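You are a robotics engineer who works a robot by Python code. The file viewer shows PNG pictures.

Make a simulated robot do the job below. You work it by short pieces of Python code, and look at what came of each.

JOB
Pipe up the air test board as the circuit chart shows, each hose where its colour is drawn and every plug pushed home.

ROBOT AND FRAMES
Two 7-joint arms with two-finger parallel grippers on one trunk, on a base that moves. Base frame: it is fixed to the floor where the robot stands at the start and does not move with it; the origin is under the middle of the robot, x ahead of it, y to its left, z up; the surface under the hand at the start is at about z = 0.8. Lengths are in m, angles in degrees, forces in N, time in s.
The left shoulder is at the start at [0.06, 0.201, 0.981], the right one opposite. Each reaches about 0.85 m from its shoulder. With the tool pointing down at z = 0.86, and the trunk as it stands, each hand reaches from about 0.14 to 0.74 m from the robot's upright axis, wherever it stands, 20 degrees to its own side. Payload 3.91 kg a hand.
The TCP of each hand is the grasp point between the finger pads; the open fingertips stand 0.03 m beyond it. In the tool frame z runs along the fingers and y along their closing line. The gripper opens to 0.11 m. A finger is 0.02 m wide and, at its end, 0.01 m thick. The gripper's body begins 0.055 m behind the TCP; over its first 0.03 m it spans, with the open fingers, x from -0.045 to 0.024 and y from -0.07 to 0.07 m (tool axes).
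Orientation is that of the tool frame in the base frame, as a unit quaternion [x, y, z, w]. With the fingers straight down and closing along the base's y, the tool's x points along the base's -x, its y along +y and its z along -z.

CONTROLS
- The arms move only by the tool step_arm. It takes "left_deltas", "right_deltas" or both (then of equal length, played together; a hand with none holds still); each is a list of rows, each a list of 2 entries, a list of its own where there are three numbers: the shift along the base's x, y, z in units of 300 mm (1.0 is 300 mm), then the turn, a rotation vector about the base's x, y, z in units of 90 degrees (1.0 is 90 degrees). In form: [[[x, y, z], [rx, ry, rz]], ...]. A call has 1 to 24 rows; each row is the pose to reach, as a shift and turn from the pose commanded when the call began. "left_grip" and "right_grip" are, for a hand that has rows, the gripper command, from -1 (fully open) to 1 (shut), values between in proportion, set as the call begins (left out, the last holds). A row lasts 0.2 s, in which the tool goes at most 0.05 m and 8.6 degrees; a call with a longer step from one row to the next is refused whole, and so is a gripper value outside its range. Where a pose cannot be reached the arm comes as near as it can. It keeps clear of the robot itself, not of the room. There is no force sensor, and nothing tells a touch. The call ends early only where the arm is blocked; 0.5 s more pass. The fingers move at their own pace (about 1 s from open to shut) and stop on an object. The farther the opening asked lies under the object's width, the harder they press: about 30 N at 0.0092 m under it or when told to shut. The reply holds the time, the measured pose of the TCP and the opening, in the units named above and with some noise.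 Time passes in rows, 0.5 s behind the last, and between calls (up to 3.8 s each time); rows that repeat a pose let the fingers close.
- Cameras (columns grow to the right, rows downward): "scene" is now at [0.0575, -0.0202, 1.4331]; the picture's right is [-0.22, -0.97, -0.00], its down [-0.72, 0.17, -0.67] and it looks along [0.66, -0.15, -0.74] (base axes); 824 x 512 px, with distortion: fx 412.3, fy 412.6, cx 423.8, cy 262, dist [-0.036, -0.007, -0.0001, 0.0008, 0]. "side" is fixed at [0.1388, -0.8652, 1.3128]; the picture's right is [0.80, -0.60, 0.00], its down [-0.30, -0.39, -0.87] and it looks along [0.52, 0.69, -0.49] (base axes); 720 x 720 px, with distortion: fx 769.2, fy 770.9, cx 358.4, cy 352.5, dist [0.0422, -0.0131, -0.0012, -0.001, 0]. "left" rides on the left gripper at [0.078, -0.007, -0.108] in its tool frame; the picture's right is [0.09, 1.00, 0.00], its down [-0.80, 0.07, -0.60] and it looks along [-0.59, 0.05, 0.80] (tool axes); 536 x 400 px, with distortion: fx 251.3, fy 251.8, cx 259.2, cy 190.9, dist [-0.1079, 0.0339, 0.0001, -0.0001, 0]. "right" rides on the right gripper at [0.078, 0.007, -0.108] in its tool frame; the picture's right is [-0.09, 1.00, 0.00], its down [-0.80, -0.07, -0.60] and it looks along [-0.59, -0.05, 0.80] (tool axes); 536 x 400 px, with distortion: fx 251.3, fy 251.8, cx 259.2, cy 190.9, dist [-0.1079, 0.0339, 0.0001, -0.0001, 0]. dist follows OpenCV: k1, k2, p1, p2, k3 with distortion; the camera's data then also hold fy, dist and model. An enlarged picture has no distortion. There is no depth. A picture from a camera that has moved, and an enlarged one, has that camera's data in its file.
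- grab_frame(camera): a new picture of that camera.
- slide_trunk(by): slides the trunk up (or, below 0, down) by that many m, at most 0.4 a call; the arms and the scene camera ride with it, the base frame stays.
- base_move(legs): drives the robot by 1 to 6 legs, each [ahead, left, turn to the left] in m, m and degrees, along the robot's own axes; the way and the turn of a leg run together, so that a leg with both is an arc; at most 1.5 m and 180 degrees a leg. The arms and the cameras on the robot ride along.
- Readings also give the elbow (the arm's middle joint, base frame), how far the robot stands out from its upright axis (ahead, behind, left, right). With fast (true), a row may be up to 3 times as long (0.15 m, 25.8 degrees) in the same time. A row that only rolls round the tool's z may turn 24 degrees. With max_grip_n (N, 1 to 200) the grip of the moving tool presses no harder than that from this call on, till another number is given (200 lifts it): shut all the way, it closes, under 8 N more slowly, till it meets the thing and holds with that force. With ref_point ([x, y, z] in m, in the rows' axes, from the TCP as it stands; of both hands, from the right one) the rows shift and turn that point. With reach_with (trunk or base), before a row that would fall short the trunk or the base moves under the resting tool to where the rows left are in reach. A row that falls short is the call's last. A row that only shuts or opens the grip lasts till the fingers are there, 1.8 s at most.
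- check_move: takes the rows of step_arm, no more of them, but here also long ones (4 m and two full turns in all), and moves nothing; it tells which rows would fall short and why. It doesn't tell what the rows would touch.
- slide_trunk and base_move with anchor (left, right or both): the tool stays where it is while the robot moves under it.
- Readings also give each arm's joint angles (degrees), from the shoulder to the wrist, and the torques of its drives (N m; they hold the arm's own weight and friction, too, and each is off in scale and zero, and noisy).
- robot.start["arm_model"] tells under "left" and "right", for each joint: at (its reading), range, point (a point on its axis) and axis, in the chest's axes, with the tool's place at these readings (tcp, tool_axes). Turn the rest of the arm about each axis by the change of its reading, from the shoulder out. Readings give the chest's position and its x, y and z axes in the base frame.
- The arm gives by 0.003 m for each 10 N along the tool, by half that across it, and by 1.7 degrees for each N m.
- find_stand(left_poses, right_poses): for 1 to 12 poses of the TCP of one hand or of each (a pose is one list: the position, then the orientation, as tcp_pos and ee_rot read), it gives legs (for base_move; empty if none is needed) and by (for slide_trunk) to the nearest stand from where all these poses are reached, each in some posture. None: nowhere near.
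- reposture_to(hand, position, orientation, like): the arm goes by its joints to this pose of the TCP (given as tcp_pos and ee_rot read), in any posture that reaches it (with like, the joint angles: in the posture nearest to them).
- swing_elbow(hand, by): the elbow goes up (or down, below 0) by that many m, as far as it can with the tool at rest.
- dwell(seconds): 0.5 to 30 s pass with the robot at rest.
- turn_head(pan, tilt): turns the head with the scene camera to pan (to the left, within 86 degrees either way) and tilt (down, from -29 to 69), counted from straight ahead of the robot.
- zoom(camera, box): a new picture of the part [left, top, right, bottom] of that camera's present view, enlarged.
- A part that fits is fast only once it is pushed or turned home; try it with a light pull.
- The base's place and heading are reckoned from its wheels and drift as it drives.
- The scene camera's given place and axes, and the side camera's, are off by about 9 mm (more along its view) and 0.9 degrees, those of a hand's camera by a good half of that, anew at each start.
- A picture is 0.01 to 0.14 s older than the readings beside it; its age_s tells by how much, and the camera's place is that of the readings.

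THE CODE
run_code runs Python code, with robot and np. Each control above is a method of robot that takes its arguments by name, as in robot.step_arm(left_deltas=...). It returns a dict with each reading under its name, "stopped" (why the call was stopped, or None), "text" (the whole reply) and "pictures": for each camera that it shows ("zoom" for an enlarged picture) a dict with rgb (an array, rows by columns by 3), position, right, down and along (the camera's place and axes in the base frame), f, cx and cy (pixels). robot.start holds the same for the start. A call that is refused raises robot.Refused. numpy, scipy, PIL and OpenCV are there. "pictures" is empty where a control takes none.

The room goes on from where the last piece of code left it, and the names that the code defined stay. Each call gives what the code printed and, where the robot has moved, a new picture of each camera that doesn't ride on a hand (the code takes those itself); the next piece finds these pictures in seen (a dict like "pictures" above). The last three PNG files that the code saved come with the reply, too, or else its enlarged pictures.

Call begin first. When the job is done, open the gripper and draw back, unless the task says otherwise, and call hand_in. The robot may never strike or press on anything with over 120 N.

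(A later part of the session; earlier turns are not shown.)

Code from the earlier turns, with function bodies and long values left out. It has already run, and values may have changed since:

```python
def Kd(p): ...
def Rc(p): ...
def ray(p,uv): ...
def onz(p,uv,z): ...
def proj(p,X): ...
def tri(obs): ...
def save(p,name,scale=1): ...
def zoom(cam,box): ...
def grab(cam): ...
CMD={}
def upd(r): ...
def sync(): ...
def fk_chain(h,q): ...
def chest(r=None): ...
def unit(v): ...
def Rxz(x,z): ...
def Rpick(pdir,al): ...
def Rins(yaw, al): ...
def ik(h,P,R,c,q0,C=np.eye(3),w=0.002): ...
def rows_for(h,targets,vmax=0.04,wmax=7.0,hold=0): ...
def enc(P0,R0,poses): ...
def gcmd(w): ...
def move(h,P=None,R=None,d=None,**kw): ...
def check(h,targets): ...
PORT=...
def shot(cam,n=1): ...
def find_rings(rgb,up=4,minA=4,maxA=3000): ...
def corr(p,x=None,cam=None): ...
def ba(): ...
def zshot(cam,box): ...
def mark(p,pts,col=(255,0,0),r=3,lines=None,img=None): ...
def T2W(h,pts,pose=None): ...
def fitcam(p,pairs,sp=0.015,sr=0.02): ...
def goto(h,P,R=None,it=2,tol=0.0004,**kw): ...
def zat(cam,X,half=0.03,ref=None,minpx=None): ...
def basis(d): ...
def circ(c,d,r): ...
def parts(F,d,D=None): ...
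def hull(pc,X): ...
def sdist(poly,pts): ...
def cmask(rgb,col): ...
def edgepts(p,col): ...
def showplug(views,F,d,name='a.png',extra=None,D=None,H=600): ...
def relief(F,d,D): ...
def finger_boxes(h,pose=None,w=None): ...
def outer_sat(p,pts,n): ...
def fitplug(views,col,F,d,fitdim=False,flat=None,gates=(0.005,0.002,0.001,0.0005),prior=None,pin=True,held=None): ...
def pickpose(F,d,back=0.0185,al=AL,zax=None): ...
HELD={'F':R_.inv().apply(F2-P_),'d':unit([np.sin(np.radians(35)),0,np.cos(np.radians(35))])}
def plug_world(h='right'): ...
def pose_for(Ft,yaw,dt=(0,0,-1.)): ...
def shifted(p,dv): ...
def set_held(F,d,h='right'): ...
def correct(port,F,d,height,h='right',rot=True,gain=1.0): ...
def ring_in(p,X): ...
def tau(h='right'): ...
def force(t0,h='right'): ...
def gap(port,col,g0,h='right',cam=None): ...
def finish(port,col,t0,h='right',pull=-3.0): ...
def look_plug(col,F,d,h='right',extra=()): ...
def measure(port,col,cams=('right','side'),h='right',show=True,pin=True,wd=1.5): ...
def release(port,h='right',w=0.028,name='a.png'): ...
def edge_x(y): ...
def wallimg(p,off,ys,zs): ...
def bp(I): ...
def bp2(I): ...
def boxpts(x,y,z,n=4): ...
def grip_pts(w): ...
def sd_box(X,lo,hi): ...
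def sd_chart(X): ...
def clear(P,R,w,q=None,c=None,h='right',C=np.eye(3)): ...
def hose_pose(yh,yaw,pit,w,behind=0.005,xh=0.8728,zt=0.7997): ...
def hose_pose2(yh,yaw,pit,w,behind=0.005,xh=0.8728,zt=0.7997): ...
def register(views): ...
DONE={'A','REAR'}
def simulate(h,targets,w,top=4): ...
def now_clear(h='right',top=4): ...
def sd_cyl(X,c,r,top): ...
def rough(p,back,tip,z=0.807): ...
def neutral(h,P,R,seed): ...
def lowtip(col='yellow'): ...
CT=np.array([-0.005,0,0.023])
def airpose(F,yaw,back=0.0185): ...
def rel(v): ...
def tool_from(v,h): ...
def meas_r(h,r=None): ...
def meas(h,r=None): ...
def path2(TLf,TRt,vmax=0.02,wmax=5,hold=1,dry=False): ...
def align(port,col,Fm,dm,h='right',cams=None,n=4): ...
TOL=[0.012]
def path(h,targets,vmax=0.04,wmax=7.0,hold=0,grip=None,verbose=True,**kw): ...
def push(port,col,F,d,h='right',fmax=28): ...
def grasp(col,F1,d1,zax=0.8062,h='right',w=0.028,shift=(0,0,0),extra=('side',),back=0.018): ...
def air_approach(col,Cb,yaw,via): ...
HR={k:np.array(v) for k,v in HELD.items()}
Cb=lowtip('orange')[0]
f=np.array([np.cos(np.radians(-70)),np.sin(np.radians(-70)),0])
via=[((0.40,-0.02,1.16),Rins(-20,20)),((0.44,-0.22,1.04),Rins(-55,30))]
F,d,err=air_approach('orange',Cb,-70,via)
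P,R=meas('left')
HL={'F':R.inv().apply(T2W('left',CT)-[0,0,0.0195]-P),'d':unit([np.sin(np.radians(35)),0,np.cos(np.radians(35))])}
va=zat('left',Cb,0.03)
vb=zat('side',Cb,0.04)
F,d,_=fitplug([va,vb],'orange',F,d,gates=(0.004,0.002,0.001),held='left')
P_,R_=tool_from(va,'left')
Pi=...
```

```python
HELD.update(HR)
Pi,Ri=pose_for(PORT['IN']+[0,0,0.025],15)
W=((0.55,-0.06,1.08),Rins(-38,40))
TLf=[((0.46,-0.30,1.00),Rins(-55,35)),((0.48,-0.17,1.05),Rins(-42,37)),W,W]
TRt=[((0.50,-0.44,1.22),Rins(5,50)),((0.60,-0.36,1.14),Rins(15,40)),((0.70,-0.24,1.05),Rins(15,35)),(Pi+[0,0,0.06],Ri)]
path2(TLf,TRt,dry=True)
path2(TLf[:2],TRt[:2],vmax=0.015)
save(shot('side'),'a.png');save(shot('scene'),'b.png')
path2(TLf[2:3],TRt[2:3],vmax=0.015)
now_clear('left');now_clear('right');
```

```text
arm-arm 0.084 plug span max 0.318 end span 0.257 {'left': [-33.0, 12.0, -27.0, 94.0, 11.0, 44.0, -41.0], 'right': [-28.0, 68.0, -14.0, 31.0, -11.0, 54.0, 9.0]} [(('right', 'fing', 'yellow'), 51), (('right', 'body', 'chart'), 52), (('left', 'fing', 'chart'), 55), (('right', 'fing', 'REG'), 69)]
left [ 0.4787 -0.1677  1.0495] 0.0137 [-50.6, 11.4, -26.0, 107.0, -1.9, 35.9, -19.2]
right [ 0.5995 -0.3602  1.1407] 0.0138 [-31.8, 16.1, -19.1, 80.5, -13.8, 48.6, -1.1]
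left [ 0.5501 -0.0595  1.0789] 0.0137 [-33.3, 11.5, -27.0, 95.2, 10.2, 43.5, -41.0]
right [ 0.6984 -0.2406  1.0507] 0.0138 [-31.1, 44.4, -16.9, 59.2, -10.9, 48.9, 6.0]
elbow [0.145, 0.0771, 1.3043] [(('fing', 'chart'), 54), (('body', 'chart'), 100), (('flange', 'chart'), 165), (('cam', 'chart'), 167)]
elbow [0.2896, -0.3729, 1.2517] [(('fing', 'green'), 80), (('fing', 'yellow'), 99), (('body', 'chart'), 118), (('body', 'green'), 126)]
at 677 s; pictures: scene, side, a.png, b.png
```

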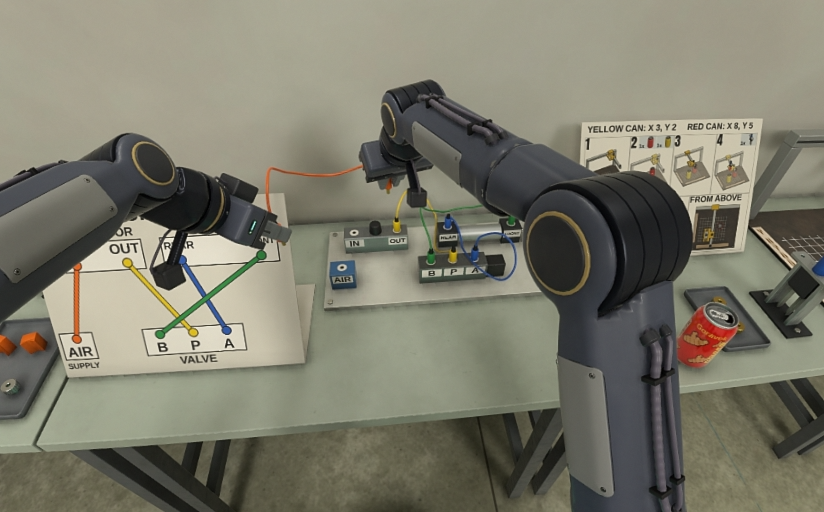

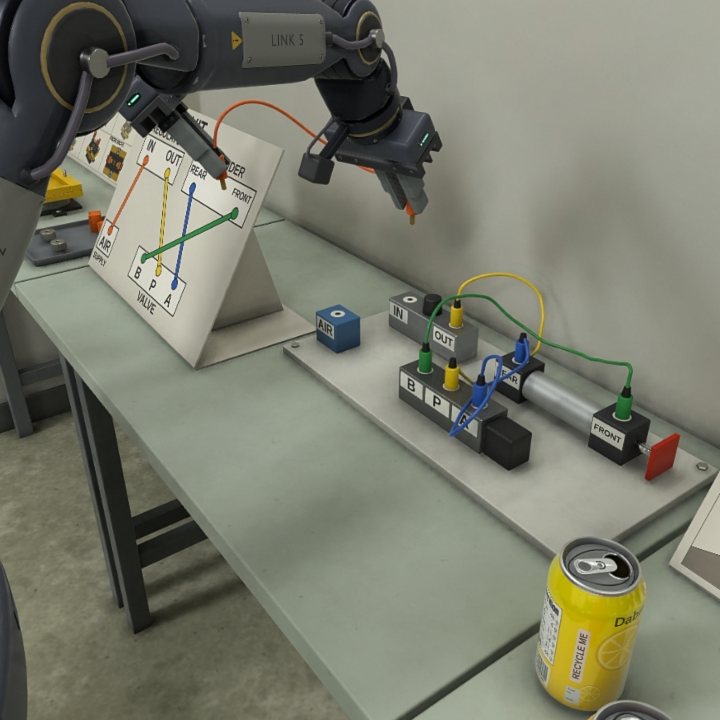

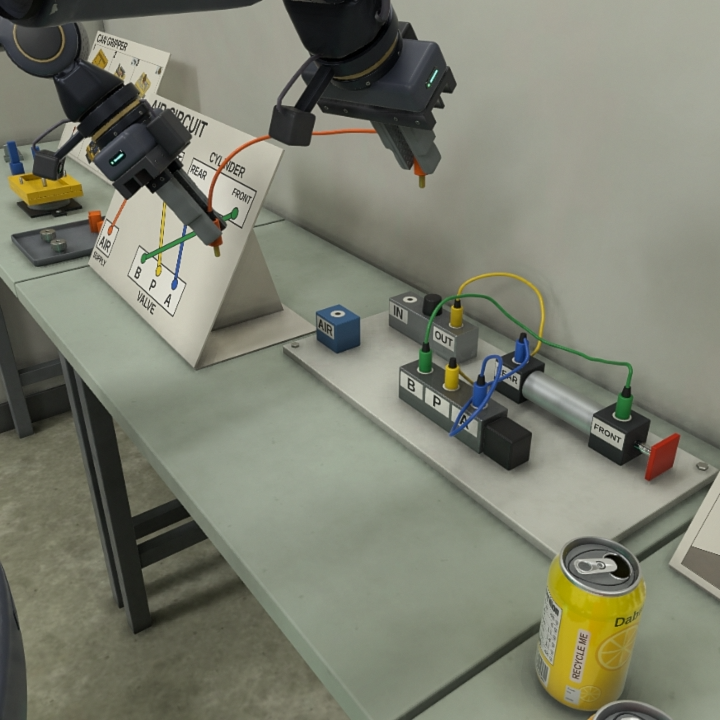

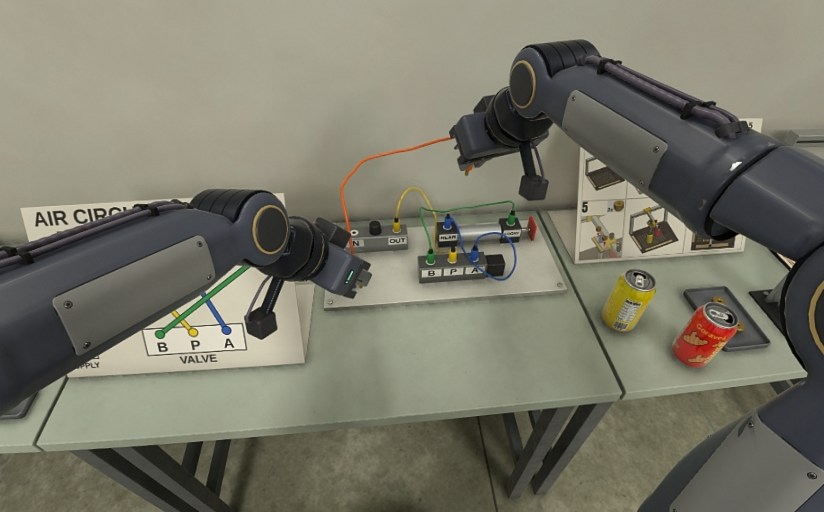

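```python
W2=((0.54,-0.075,1.06),Rins(-38,40))
path2([W2,W2],[(Pi+[0,0,0.05],Ri),(Pi-[0,0,0.025],Ri)],dry=True)
path2([W2],[(Pi+[0,0,0.05],Ri)],vmax=0.015)
HELD.update(HR)
move('right',Pi,Ri,vmax=0.008,hold=2)
Fm,dm,vs=measure('IN','orange',('right','side'),'right')
now_clear('right');
```

```text
arm-arm 0.063 plug span max 0.294 end span 0.294 {'left': [-35.0, 12.0, -27.0, 99.0, 10.0, 39.0, -39.0], 'right': [-27.0, 71.0, -16.0, 41.0, -10.0, 41.0, 10.0]} [(('right', 'fing', 'REG'), 5), (('right', 'body', 'yellow'), 14), (('right', 'fing', 'yellow'), 47), (('right', 'fing', 'board'), 49)]
left [ 0.5398 -0.0731  1.0605] 0.0137 [-34.7, 11.3, -26.5, 99.9, 9.3, 38.9, -39.4]
right [ 0.765  -0.1607  0.9655] 0.0138 [-28.8, 67.1, -15.7, 35.4, -9.7, 50.9, 9.5]
right [ 0.7645 -0.1596  0.9156] err mm [-0.7  2.1 -0.6] deg 0.42 w 0.0138 q [-28.2, 68.9, -16.1, 40.9, -10.1, 43.5, 10.6]
  right ring off mm [ 0.83  0.73 -0.09] r 9.52 n 72;  side ring off mm [ 0.15 -0.47  0.  ] r 9.51 n 68;plug F [ 0.7821 -0.1547  0.8803] d [-0.0044 -0.002  -1.    ] med res mm 0.062 [(120, 94), (31, 40)] 
tip-port mm [-2.55  2.22 11.14] face-port [-2.49  2.25 25.13] tilt deg [-0.25 -0.11]
elbow [0.3676, -0.3085, 1.1489] [(('fing', 'REG'), 18), (('body', 'yellow'), 31), (('fing', 'yellow'), 57), (('fore', 'chart'), 59)]
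at 681 s; pictures: scene, side, a.png
```

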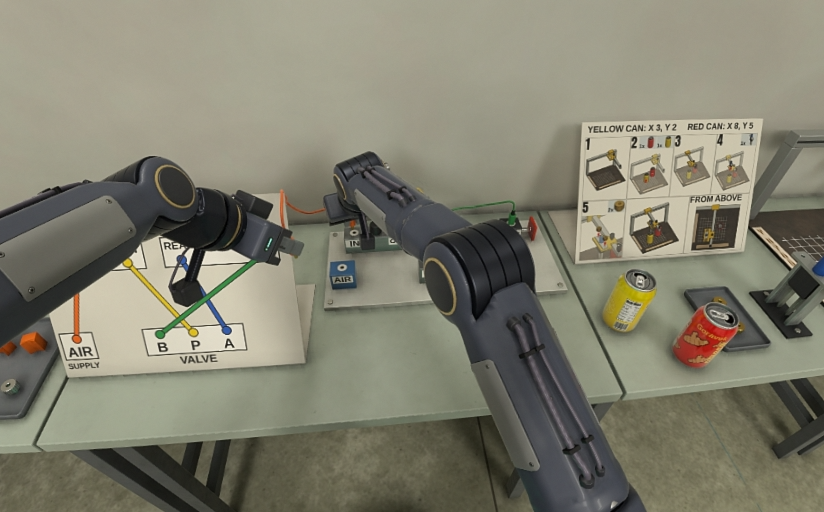

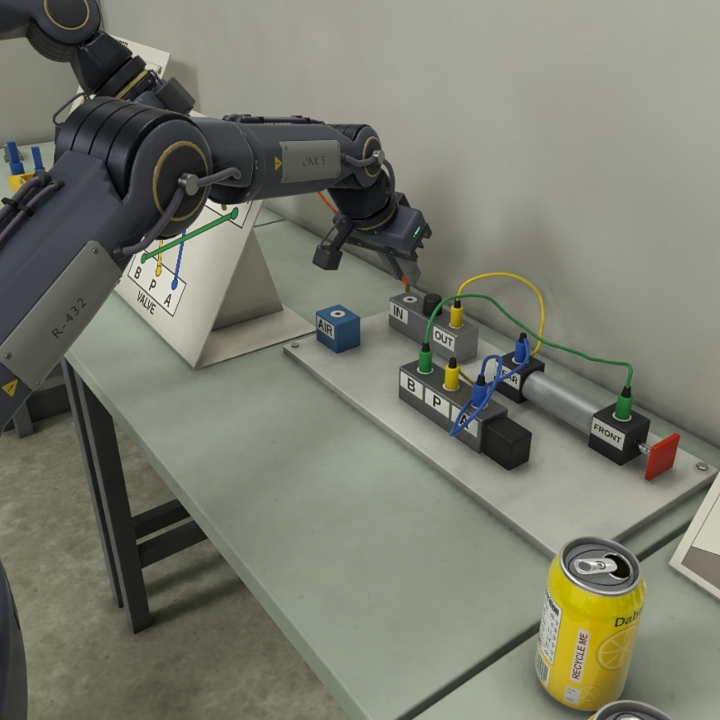

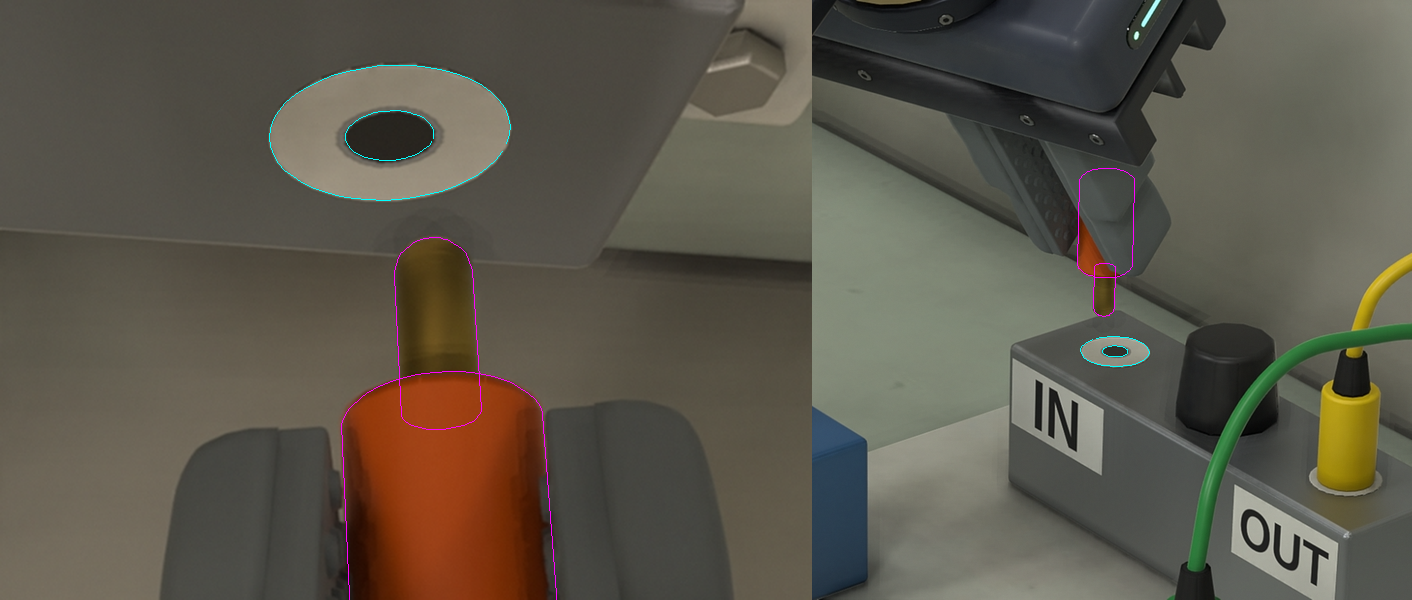

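```python
Fm,dm=align('IN','orange',Fm,dm,'right')
now_clear('right');
```

```text
right ring off mm [ 0.45 -0.32 -0.21] r 9.51 n 66;  side ring off mm [ 0.16 -0.47  0.  ] r 9.51 n 68;plug F [ 0.7846 -0.1563  0.8747] d [-0.0058 -0.0028 -1.    ] med res mm 0.07 [(133, 95), (31, 37)] 
tip-port mm [-0.11  0.58  5.54] face-port [-0.03  0.62 19.54] tilt deg [-0.33 -0.16]
  right ring off mm [ 0.9  -0.12  0.48] r 9.58 n 60;  side ring off mm [ 0.14 -0.45  0.  ] r 9.54 n 60;plug F [ 0.7843 -0.1577  0.8716] d [-0.0095 -0.0029 -1.    ] med res mm 0.064 [(138, 94), (34, 39)] 
tip-port mm [-0.48 -0.77  2.42] face-port [-0.34 -0.73 16.42] tilt deg [-0.55 -0.17]
  right ring off mm [ 0.12 -1.45  0.11] r 9.54 n 61;  side ring off mm [ 0.15 -0.48  0.  ] r 9.53 n 61;plug F [ 0.7844 -0.1567  0.8716] d [-0.0092 -0.0041 -0.9999] med res mm 0.062 [(134, 95), (33, 36)] 
tip-port mm [-0.33  0.14  2.43] face-port [-0.2   0.2  16.43] tilt deg [-0.52 -0.24]
elbow [0.3665, -0.3064, 1.1422] [(('fing', 'REG'), 12), (('body', 'yellow'), 22), (('fing', 'yellow'), 53), (('body', 'green'), 57)]
at 684 s; pictures: scene, side, a.png
```

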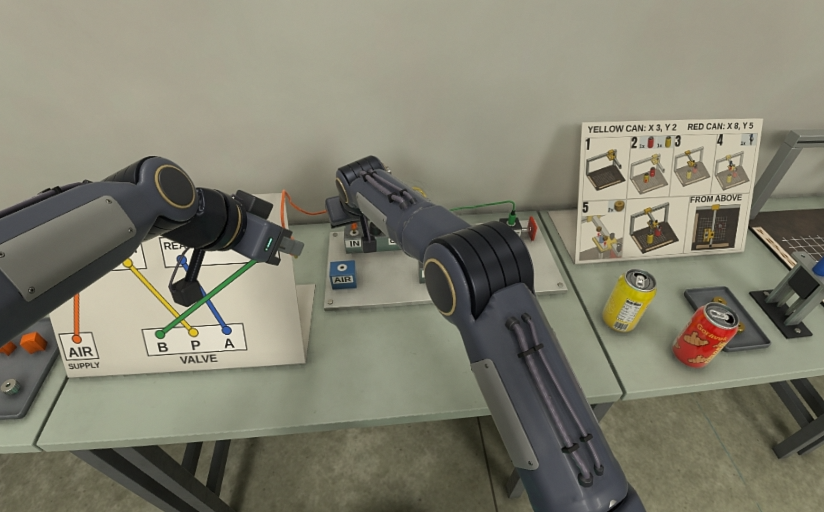

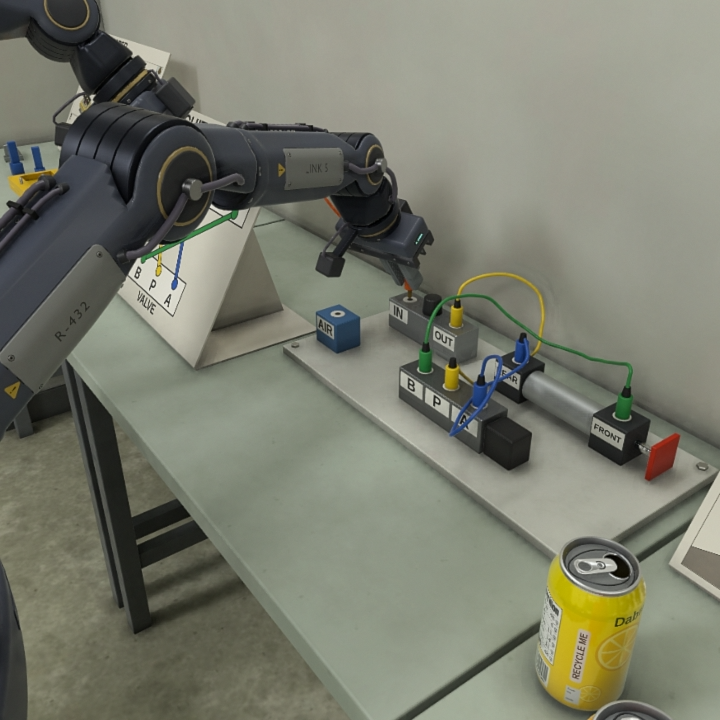

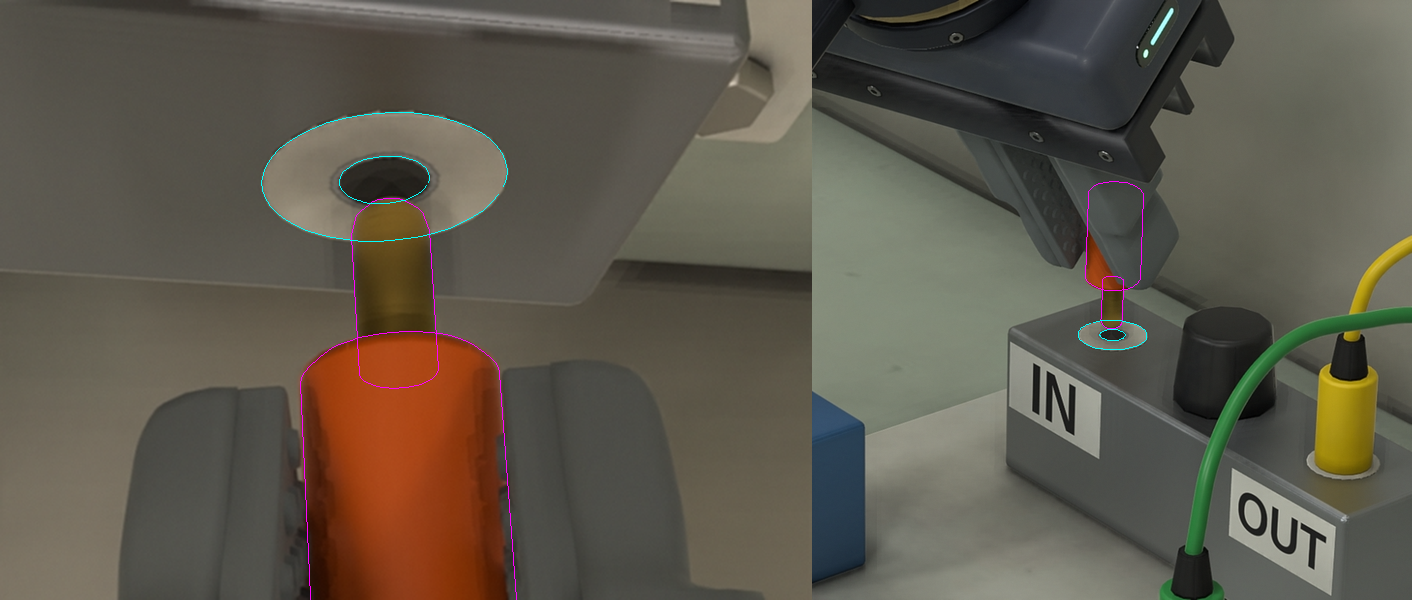

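```python
ok,t0,v=push('IN','orange',Fm,dm,'right')
print(ok)
showplug([v,zat('side',PORT['IN']+[0,0,0.01],0.03)],None,None)
```

```text
gap 10.17 60 force [ 1.   0.6 -0.1] lag [-1.1  0.8 -0.4] z 0.9013
gap 9.0 60 force [2.4 1.9 0.9] lag [-0.8  0.8  1.1] z 0.9008
gap 8.32 58 force [-0.4  0.5  3.7] lag [0.3 0.9 2.9] z 0.9006
gap 6.74 57 force [-0.5  0.2  5.4] lag [-0.3  0.9  3.2] z 0.8989
gap 3.8 54 force [0.5 0.9 4.1] lag [-0.7  0.8  2.2] z 0.8959
gap 3.5 51 force [-0.2  0.4  5.9] lag [-0.7  0.8  3.5] z 0.8952
gap 3.02 44 force [-0.8  0.4  8.8] lag [-1.2  0.7  5.1] z 0.8948
gap 2.81 43 force [-0.2  0.5 10. ] lag [-1.2  0.7  6.8] z 0.8945
gap 2.09 42 force [-1.8 -0.  12.3] lag [-1.   0.6  8.8] z 0.8945
gap 0.28 20 force [-1.2  0.2  9.5] lag [-0.8  0.7  8.2] z 0.8919
gap -0.11 22 force [-3.8  0.1 11.7] lag [-0.6  0.7  9.7] z 0.8915
gap -2.22 24 force [-0.6  0.6 12.6] lag [-1.   1.2  9.6] z 0.8893
gap -1.34 23 force [-2.7 -0.4 16.3] lag [-1.3  0.4 12.6] z 0.8903
True
at 694 s; pictures: scene, side, a.png
```

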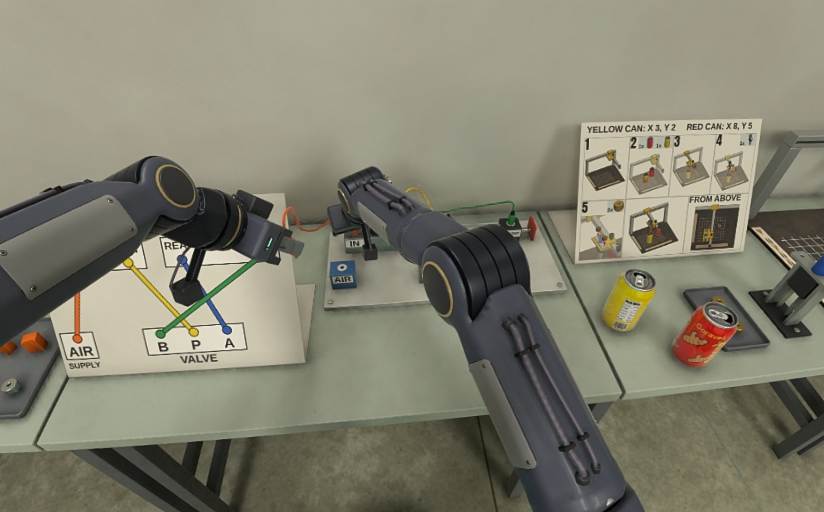

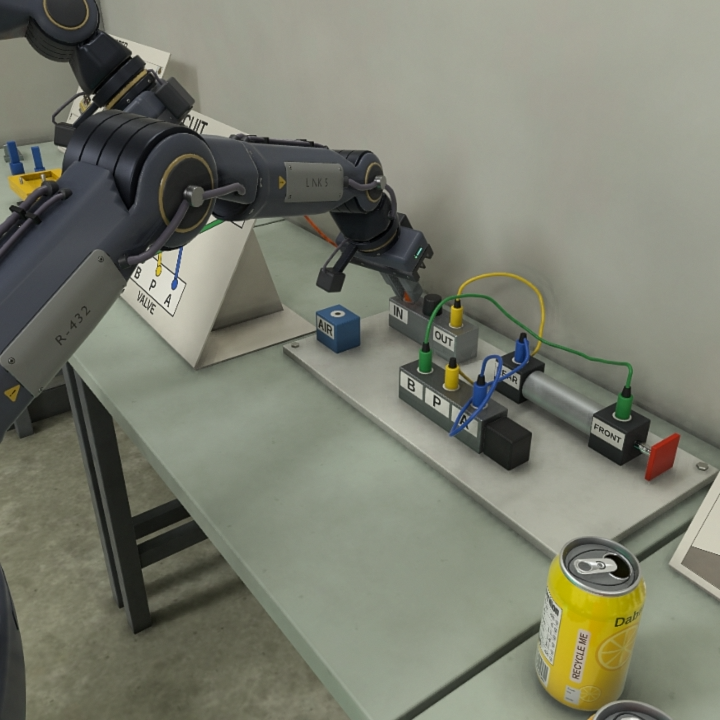

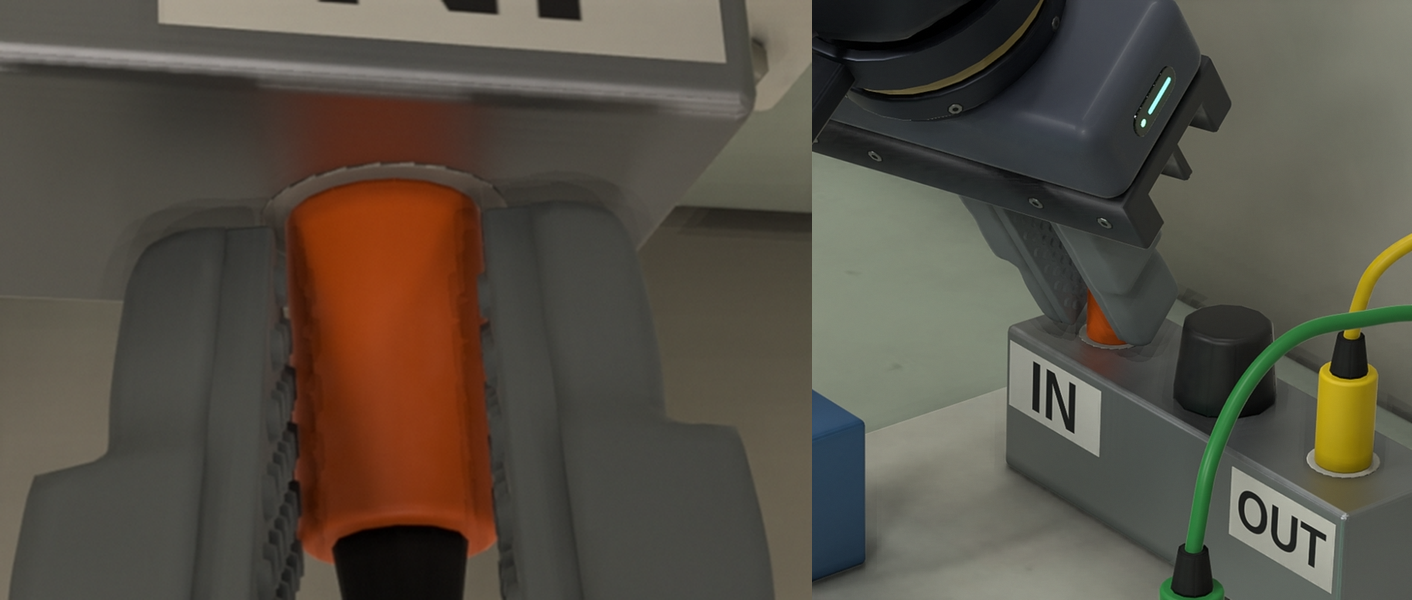

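```python
g,v=finish('IN','orange',t0,'right');TOL[0]=0.012
if g<0.0008:
    release('IN','right',w=0.023);DONE.add('IN')
else: showplug([v,zat('side',PORT['IN']+[0,0,0.01],0.03)],None,None)
now_clear('right');
```

```text
pull [-3.1  0.8  2.7] rise mm -0.05
pull [ 0.3  1.2 -1.6] rise mm -0.11
pull [ 2.4  3.4 -4.5] rise mm -0.07
gap under pull -1.83
right [ 0.7678 -0.1641  0.8901] err mm [-0.7 -0.2  0.8] deg 0.18 w 0.0225 q [-27.1, 70.9, -15.9, 41.2, -10.1, 41.2, 10.4]
right [ 0.7527 -0.1679  0.9147] err mm [0.8 0.5 0.9] deg 0.2 w 0.0225 q [-28.8, 65.9, -16.4, 46.9, -10.5, 40.9, 10.8]
right [ 0.7296 -0.1743  0.9984] err mm [-0.2  0.   1.7] deg 0.17 w 0.0225 q [-32.1, 57.4, -16.6, 48.2, -10.9, 48.6, 10.5]
elbow [0.3291, -0.3228, 1.2052] [(('body', 'chart'), 54), (('fing', 'yellow'), 61), (('flange', 'chart'), 89), (('body', 'green'), 90)]
at 702 s; pictures: scene, side, a.png
```

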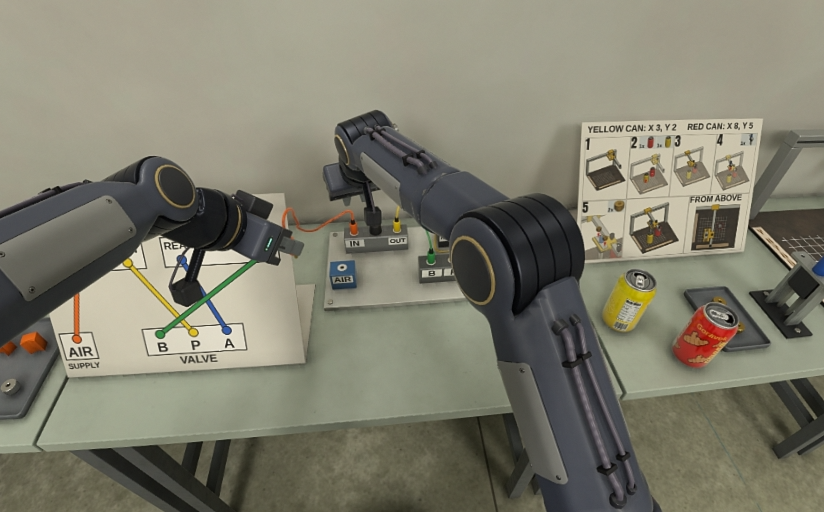

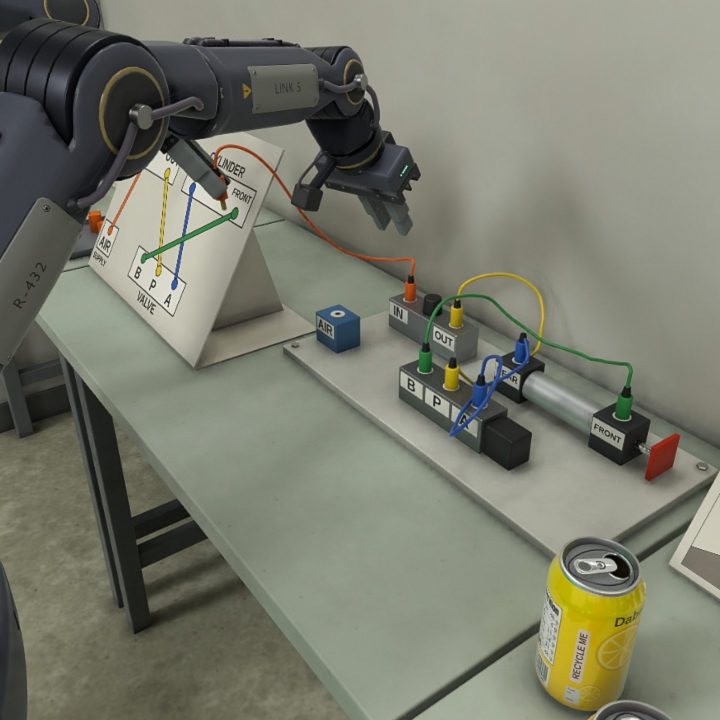

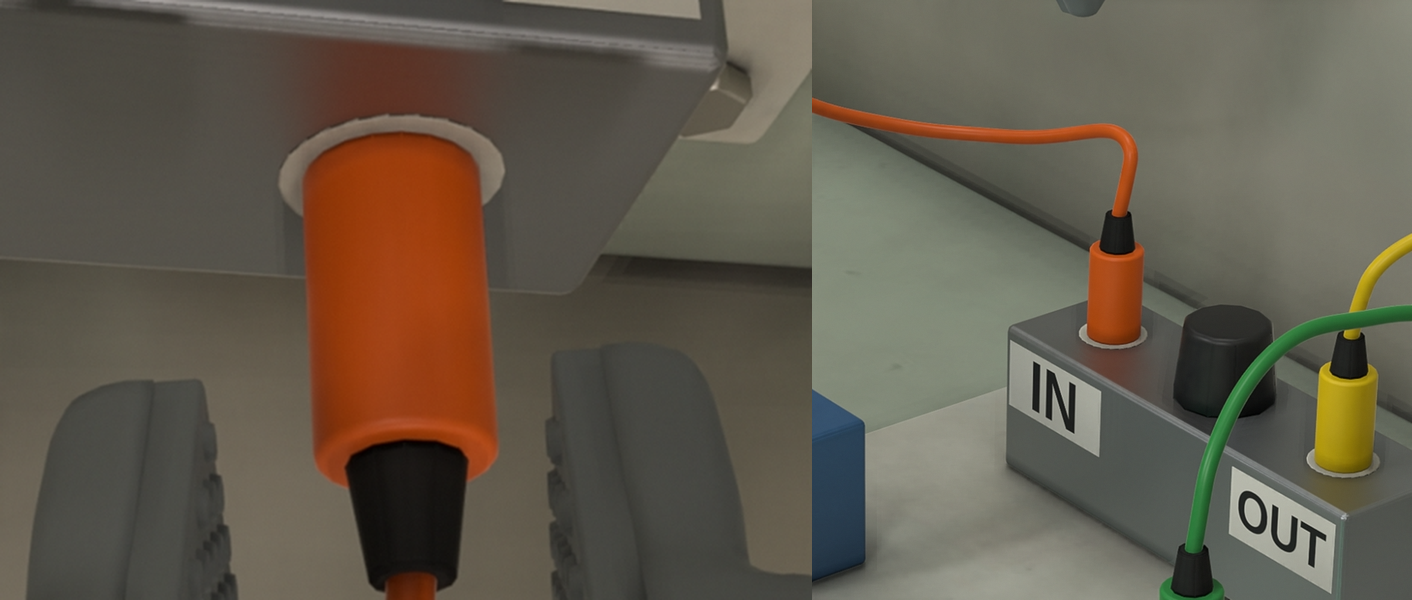

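```python
T=[((0.66,-0.28,1.10),Rins(10,35)),((0.55,-0.45,1.18),Rins(0,30)),((0.48,-0.56,1.22),Rins(0,25))]
simulate('right',T,0.023);check('right',T)
path2([CMD['left']]*3,T,dry=True)
path('right',T,vmax=0.025)
HELD.update(HL)
for yaw in (10,20,30,40,50):
    Pa,Ra=pose_for(PORT['AIR']+[0,0,0.025],yaw)
    TT=[((0.55,-0.15,1.06),Rins(-10,37)),((0.61,-0.17,1.02),Ra),(Pa+[0,-0.005,0.05],Ra),(Pa-[0,0,0.025],Ra)]
    print(yaw);simulate('left',TT,0.024,top=6)
```

```text
end q [-28.   3. -30.  66. -16.  85.  -9.] [(('fing', 'yellow'), 62), (('body', 'chart'), 63), (('fing', 'green'), 83), (('body', 'green'), 92)]
every row is in reach
arm-arm 0.088 plug span max 0.501 end span 0.501 {'left': [-34.0, 12.0, -26.0, 99.0, 10.0, 39.0, -39.0], 'right': [-28.0, 3.0, -30.0, 66.0, -16.0, 85.0, -9.0]} [(('left', 'fing', 'chart'), 54), (('right', 'body', 'chart'), 63), (('right', 'fing', 'yellow'), 65), (('right', 'fing', 'green'), 86)]
right [ 0.4779 -0.5597  1.219 ] err mm [-2.1  0.3 -1. ] deg 0.32 w 0.0225 q [-26.9, 2.3, -28.5, 66.5, -16.5, 84.6, -8.4]
10
end q [-46.  57. -43.  82.  -2.  25.  32.] [(('fing', 'AIR'), 5), (('body', 'chart'), 8), (('flange', 'chart'), 40), (('fing', 'chart'), 46), (('fing', 'board'), 49), (('cam', 'chart'), 58)]
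20
end q [-49.  61. -48.  78.  -2.  31.  44.] [(('fing', 'AIR'), 5), (('body', 'chart'), 15), (('fing', 'board'), 49), (('fing', 'chart'), 51), (('flange', 'chart'), 55), (('fing', 'REG'), 70)]
30
end q [-51.  66. -52.  73.  -1.  39.  54.] [(('fing', 'AIR'), 5), (('body', 'chart'), 23), (('fing', 'board'), 49), (('fing', 'chart'), 51), (('fing', 'REG'), 67), (('flange', 'chart'), 69)]
40
end q [-51.  70. -54.  67.   0.  47.  64.] [(('fing', 'AIR'), 5), (('body', 'chart'), 33), (('fing', 'board'), 49), (('fing', 'chart'), 51), (('body', 'green'), 60), (('fing', 'REG'), 65)]
50
end q [-49.  74. -56.  60.   2.  56.  72.] [(('fing', 'AIR'), 5), (('body', 'chart'), 44), (('fing', 'board'), 49), (('fing', 'chart'), 51), (('body', 'green'), 52), (('fing', 'REG'), 63)]
at 707 s; pictures: scene, side
```

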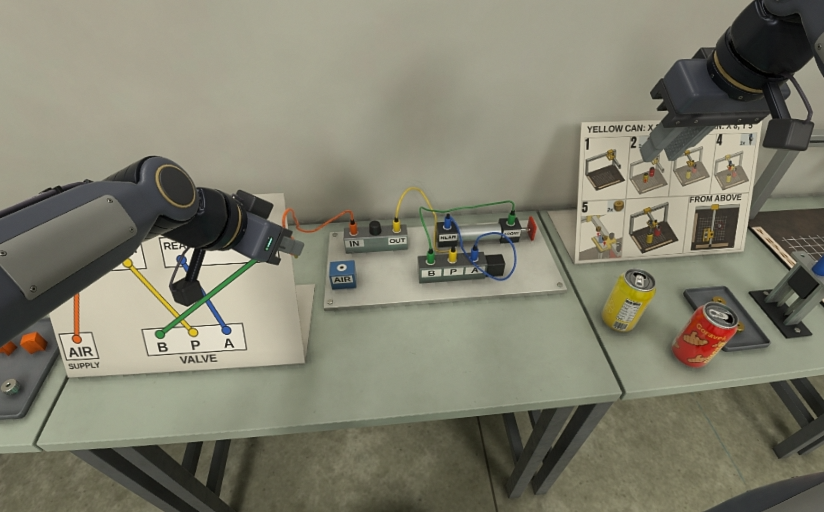

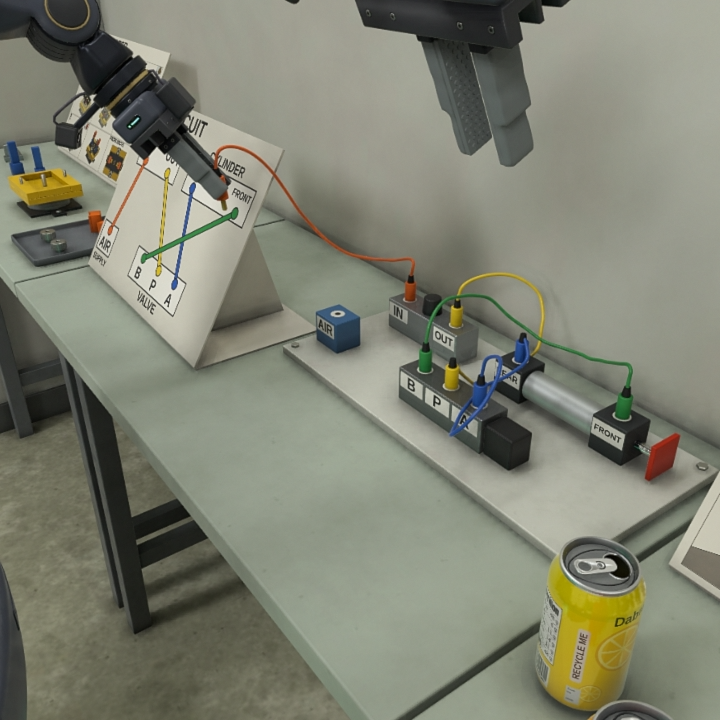

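```python
HELD.update(HL)
Pa,Ra=pose_for(PORT['AIR']+[0,0,0.025],28)
TT=[((0.55,-0.15,1.06),Rins(-10,37)),((0.61,-0.18,1.02),Ra),(Pa+[0,-0.012,0.05],Ra)]
simulate('left',TT+[(Pa,Ra)],0.014,top=5);check('left',TT+[(Pa,Ra),(Pa-[0,0,0.035],Ra)])
path('left',TT[:2],vmax=0.015,wmax=5)
now_clear('left');save(shot('side'),'a.png')
path('left',TT[2:],vmax=0.012)
now_clear('left');save(shot('left'),'b.png',1.5)
```

```text
end q [-51.  63. -51.  73.  -2.  40.  51.] [(('body', 'chart'), 23), (('fing', 'AIR'), 30), (('fing', 'chart'), 55), (('flange', 'chart'), 68), (('fing', 'board'), 74)]
every row is in reach
left [ 0.6096 -0.1779  1.0202] err mm [-0.4  2.1  0.2] deg 0.25 w 0.0137 q [-63.8, 53.6, -55.5, 74.2, -5.2, 53.3, 53.7]
elbow [0.2053, -0.1598, 1.2535] [(('fing', 'chart'), 81), (('body', 'chart'), 91), (('fing', 'green'), 123), (('body', 'green'), 126)]
left [ 0.6643 -0.1504  0.9661] err mm [-0.5  0.9 -0.6] deg 0.26 w 0.0137 q [-52.9, 59.2, -51.9, 69.3, -3.5, 47.3, 50.9]
elbow [0.2639, -0.1616, 1.2249] [(('body', 'chart'), 29), (('fing', 'chart'), 71), (('fing', 'AIR'), 80), (('body', 'green'), 82)]
at 713 s; pictures: scene, side, a.png, b.png
```

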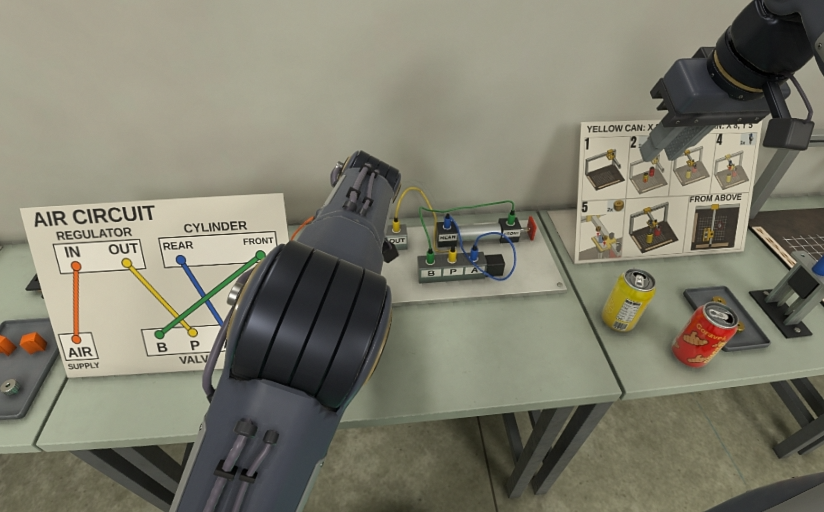

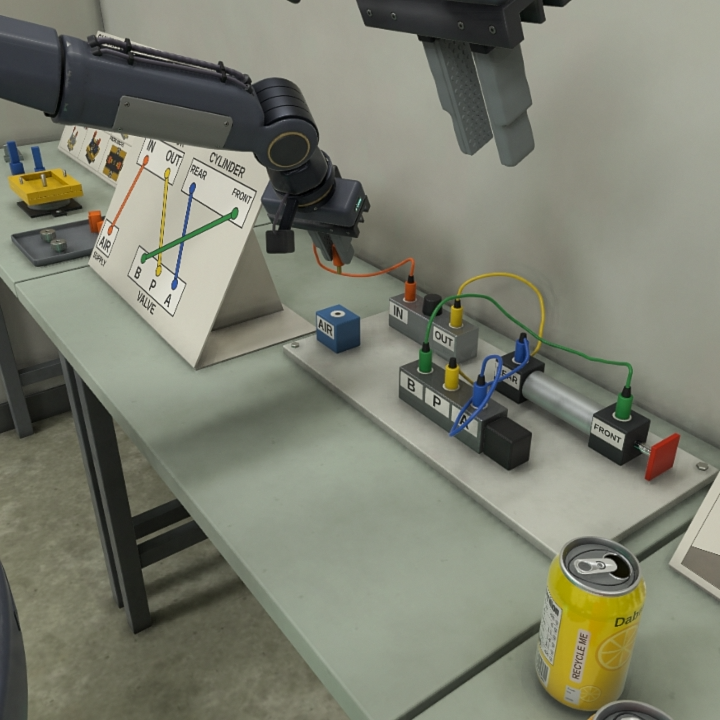

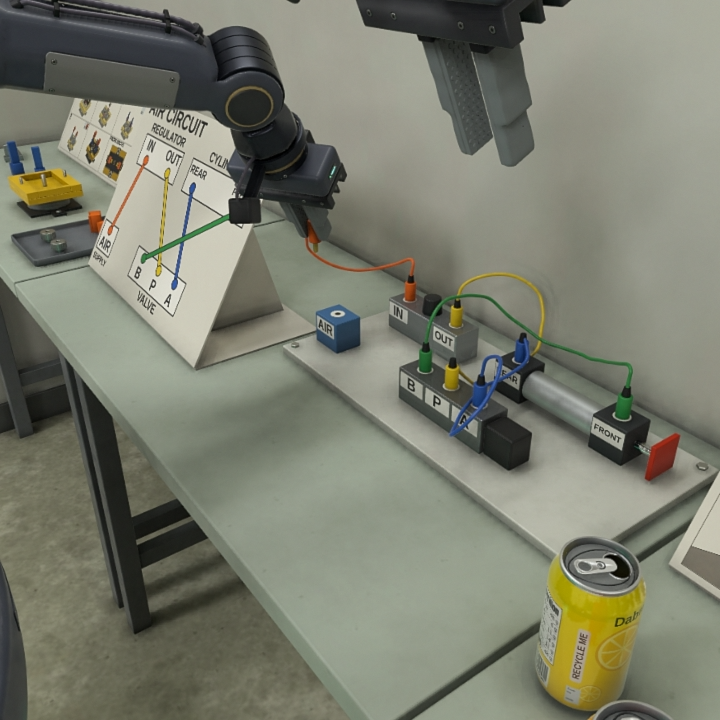

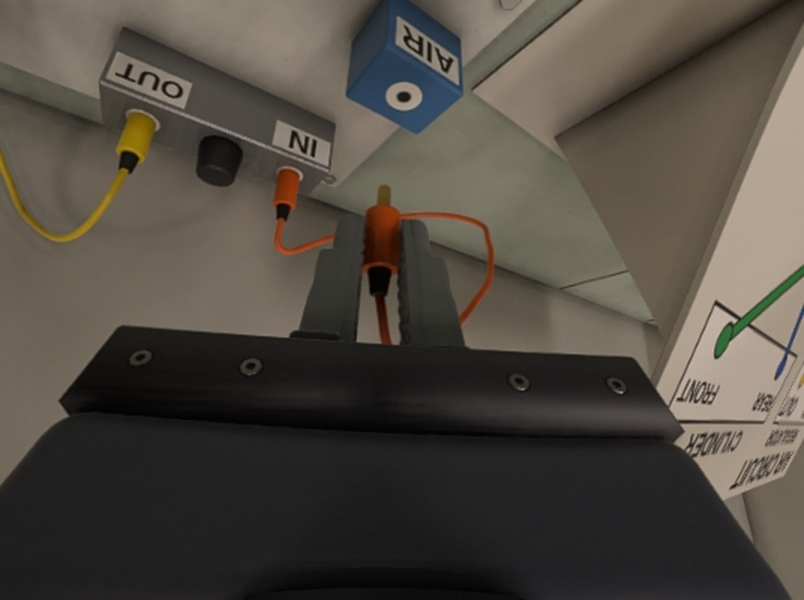

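```python
tq=tau('left')
path('left',[(Pa+[0,-0.003,0.015],Ra),(Pa,Ra)],vmax=0.006,hold=2)
print('force',np.round(force(tq,'left'),1))
Fm,dm,vs=measure('AIR','orange',('left','side'),'left')
now_clear('left');
```

```text
left [ 0.6651 -0.1382  0.9155] err mm [ 0.3  1.1 -1.1] deg 0.21 w 0.0137 q [-51.2, 62.1, -51.1, 74.1, -3.1, 39.6, 52.1]
force [ 0.8 -0.5 -0.5]
  left ring off mm [ 3.51  0.61 -2.28] r 9.33 n 72;  side ring off mm [-0.59 -1.15  0.  ] r 9.52 n 71;plug F [ 0.677  -0.1303  0.8817] d [ 0.0574  0.0003 -0.9984] med res mm 0.084 [(145, 57), (65, 18)] 
tip-port mm [-2.25  0.85 11.55] face-port [-3.05  0.84 25.53] tilt deg [3.29 0.02]
elbow [0.2723, -0.1661, 1.2084] [(('body', 'chart'), 22), (('fing', 'AIR'), 29), (('flange', 'chart'), 67), (('fing', 'chart'), 68)]
at 715 s; pictures: scene, side, a.png
```

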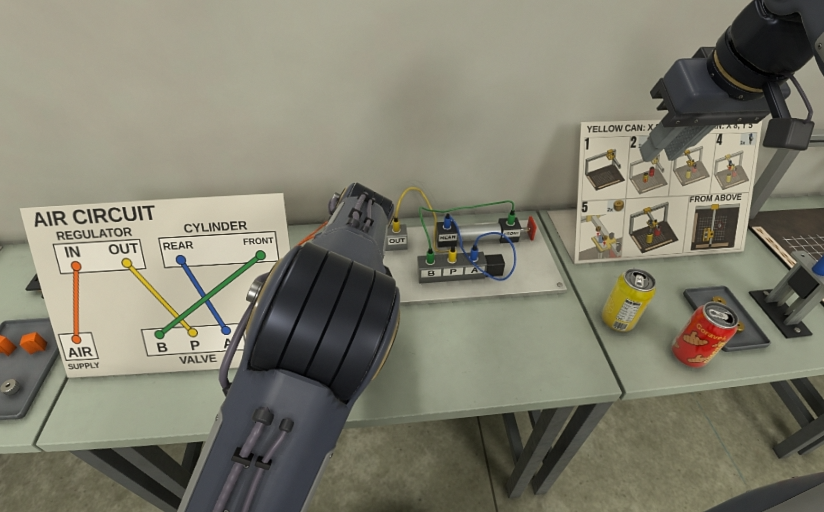

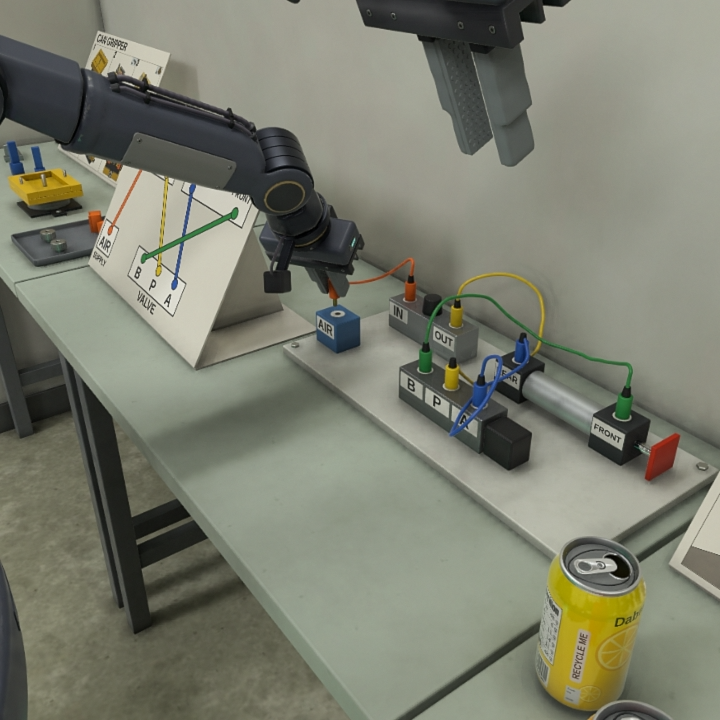

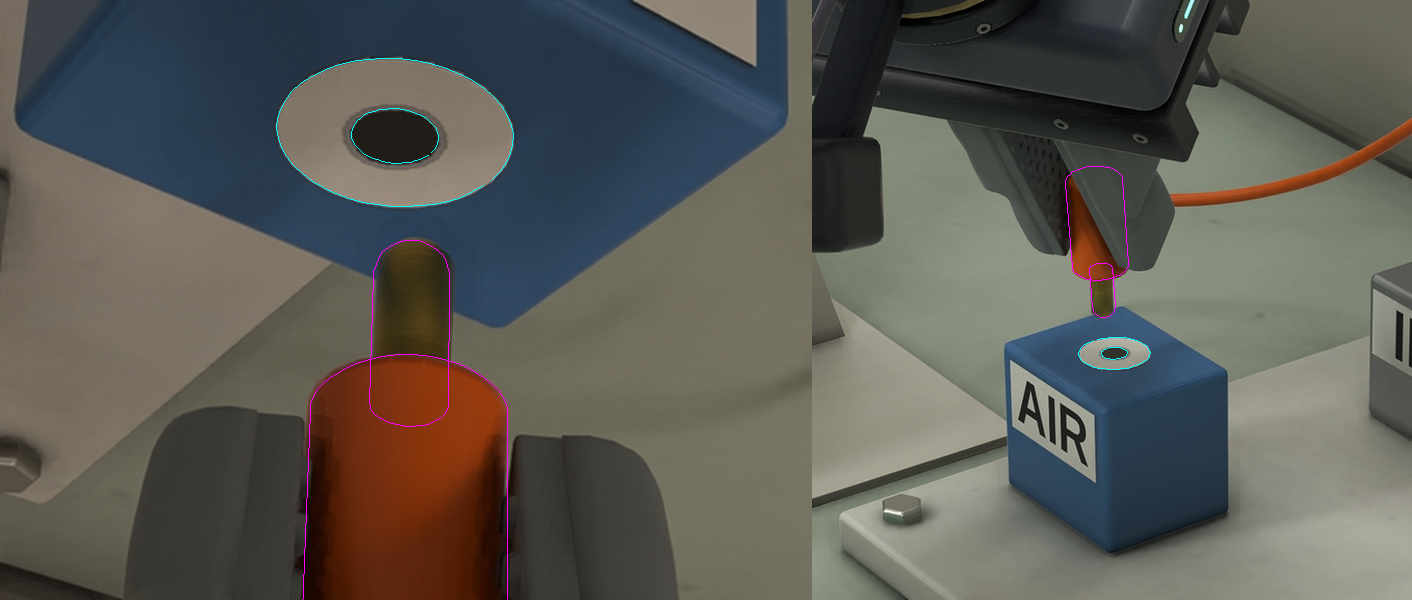

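```python
Fm,dm=align('AIR','orange',Fm,dm,'left')
now_clear('left');
```

```text
  left ring off mm [ 2.84  0.35 -0.58] r 9.48 n 64;  side ring off mm [-0.55 -1.03  0.  ] r 9.51 n 65;plug F [ 0.6797 -0.1311  0.8745] d [-0.0196 -0.0064 -0.9998] med res mm 0.087 [(145, 47), (74, 14)] 
tip-port mm [-0.64 -0.01  4.28] face-port [-0.37  0.08 18.28] tilt deg [-1.12 -0.36]
  left ring off mm [ 2.85  1.31 -0.22] r 9.51 n 64;  side ring off mm [-0.55 -1.    0.  ] r 9.53 n 64;plug F [ 0.6808 -0.1311  0.8731] d [-0.0269  0.0076 -0.9996] med res mm 0.089 [(144, 65), (75, 13)] 
tip-port mm [0.37 0.18 2.96] face-port [ 0.75  0.07 16.96] tilt deg [-1.54  0.44]
elbow [0.2894, -0.1598, 1.2025] [(('fing', 'AIR'), 23), (('body', 'chart'), 25), (('flange', 'chart'), 64), (('fing', 'board'), 67)]
at 717 s; pictures: scene, side, a.png
```

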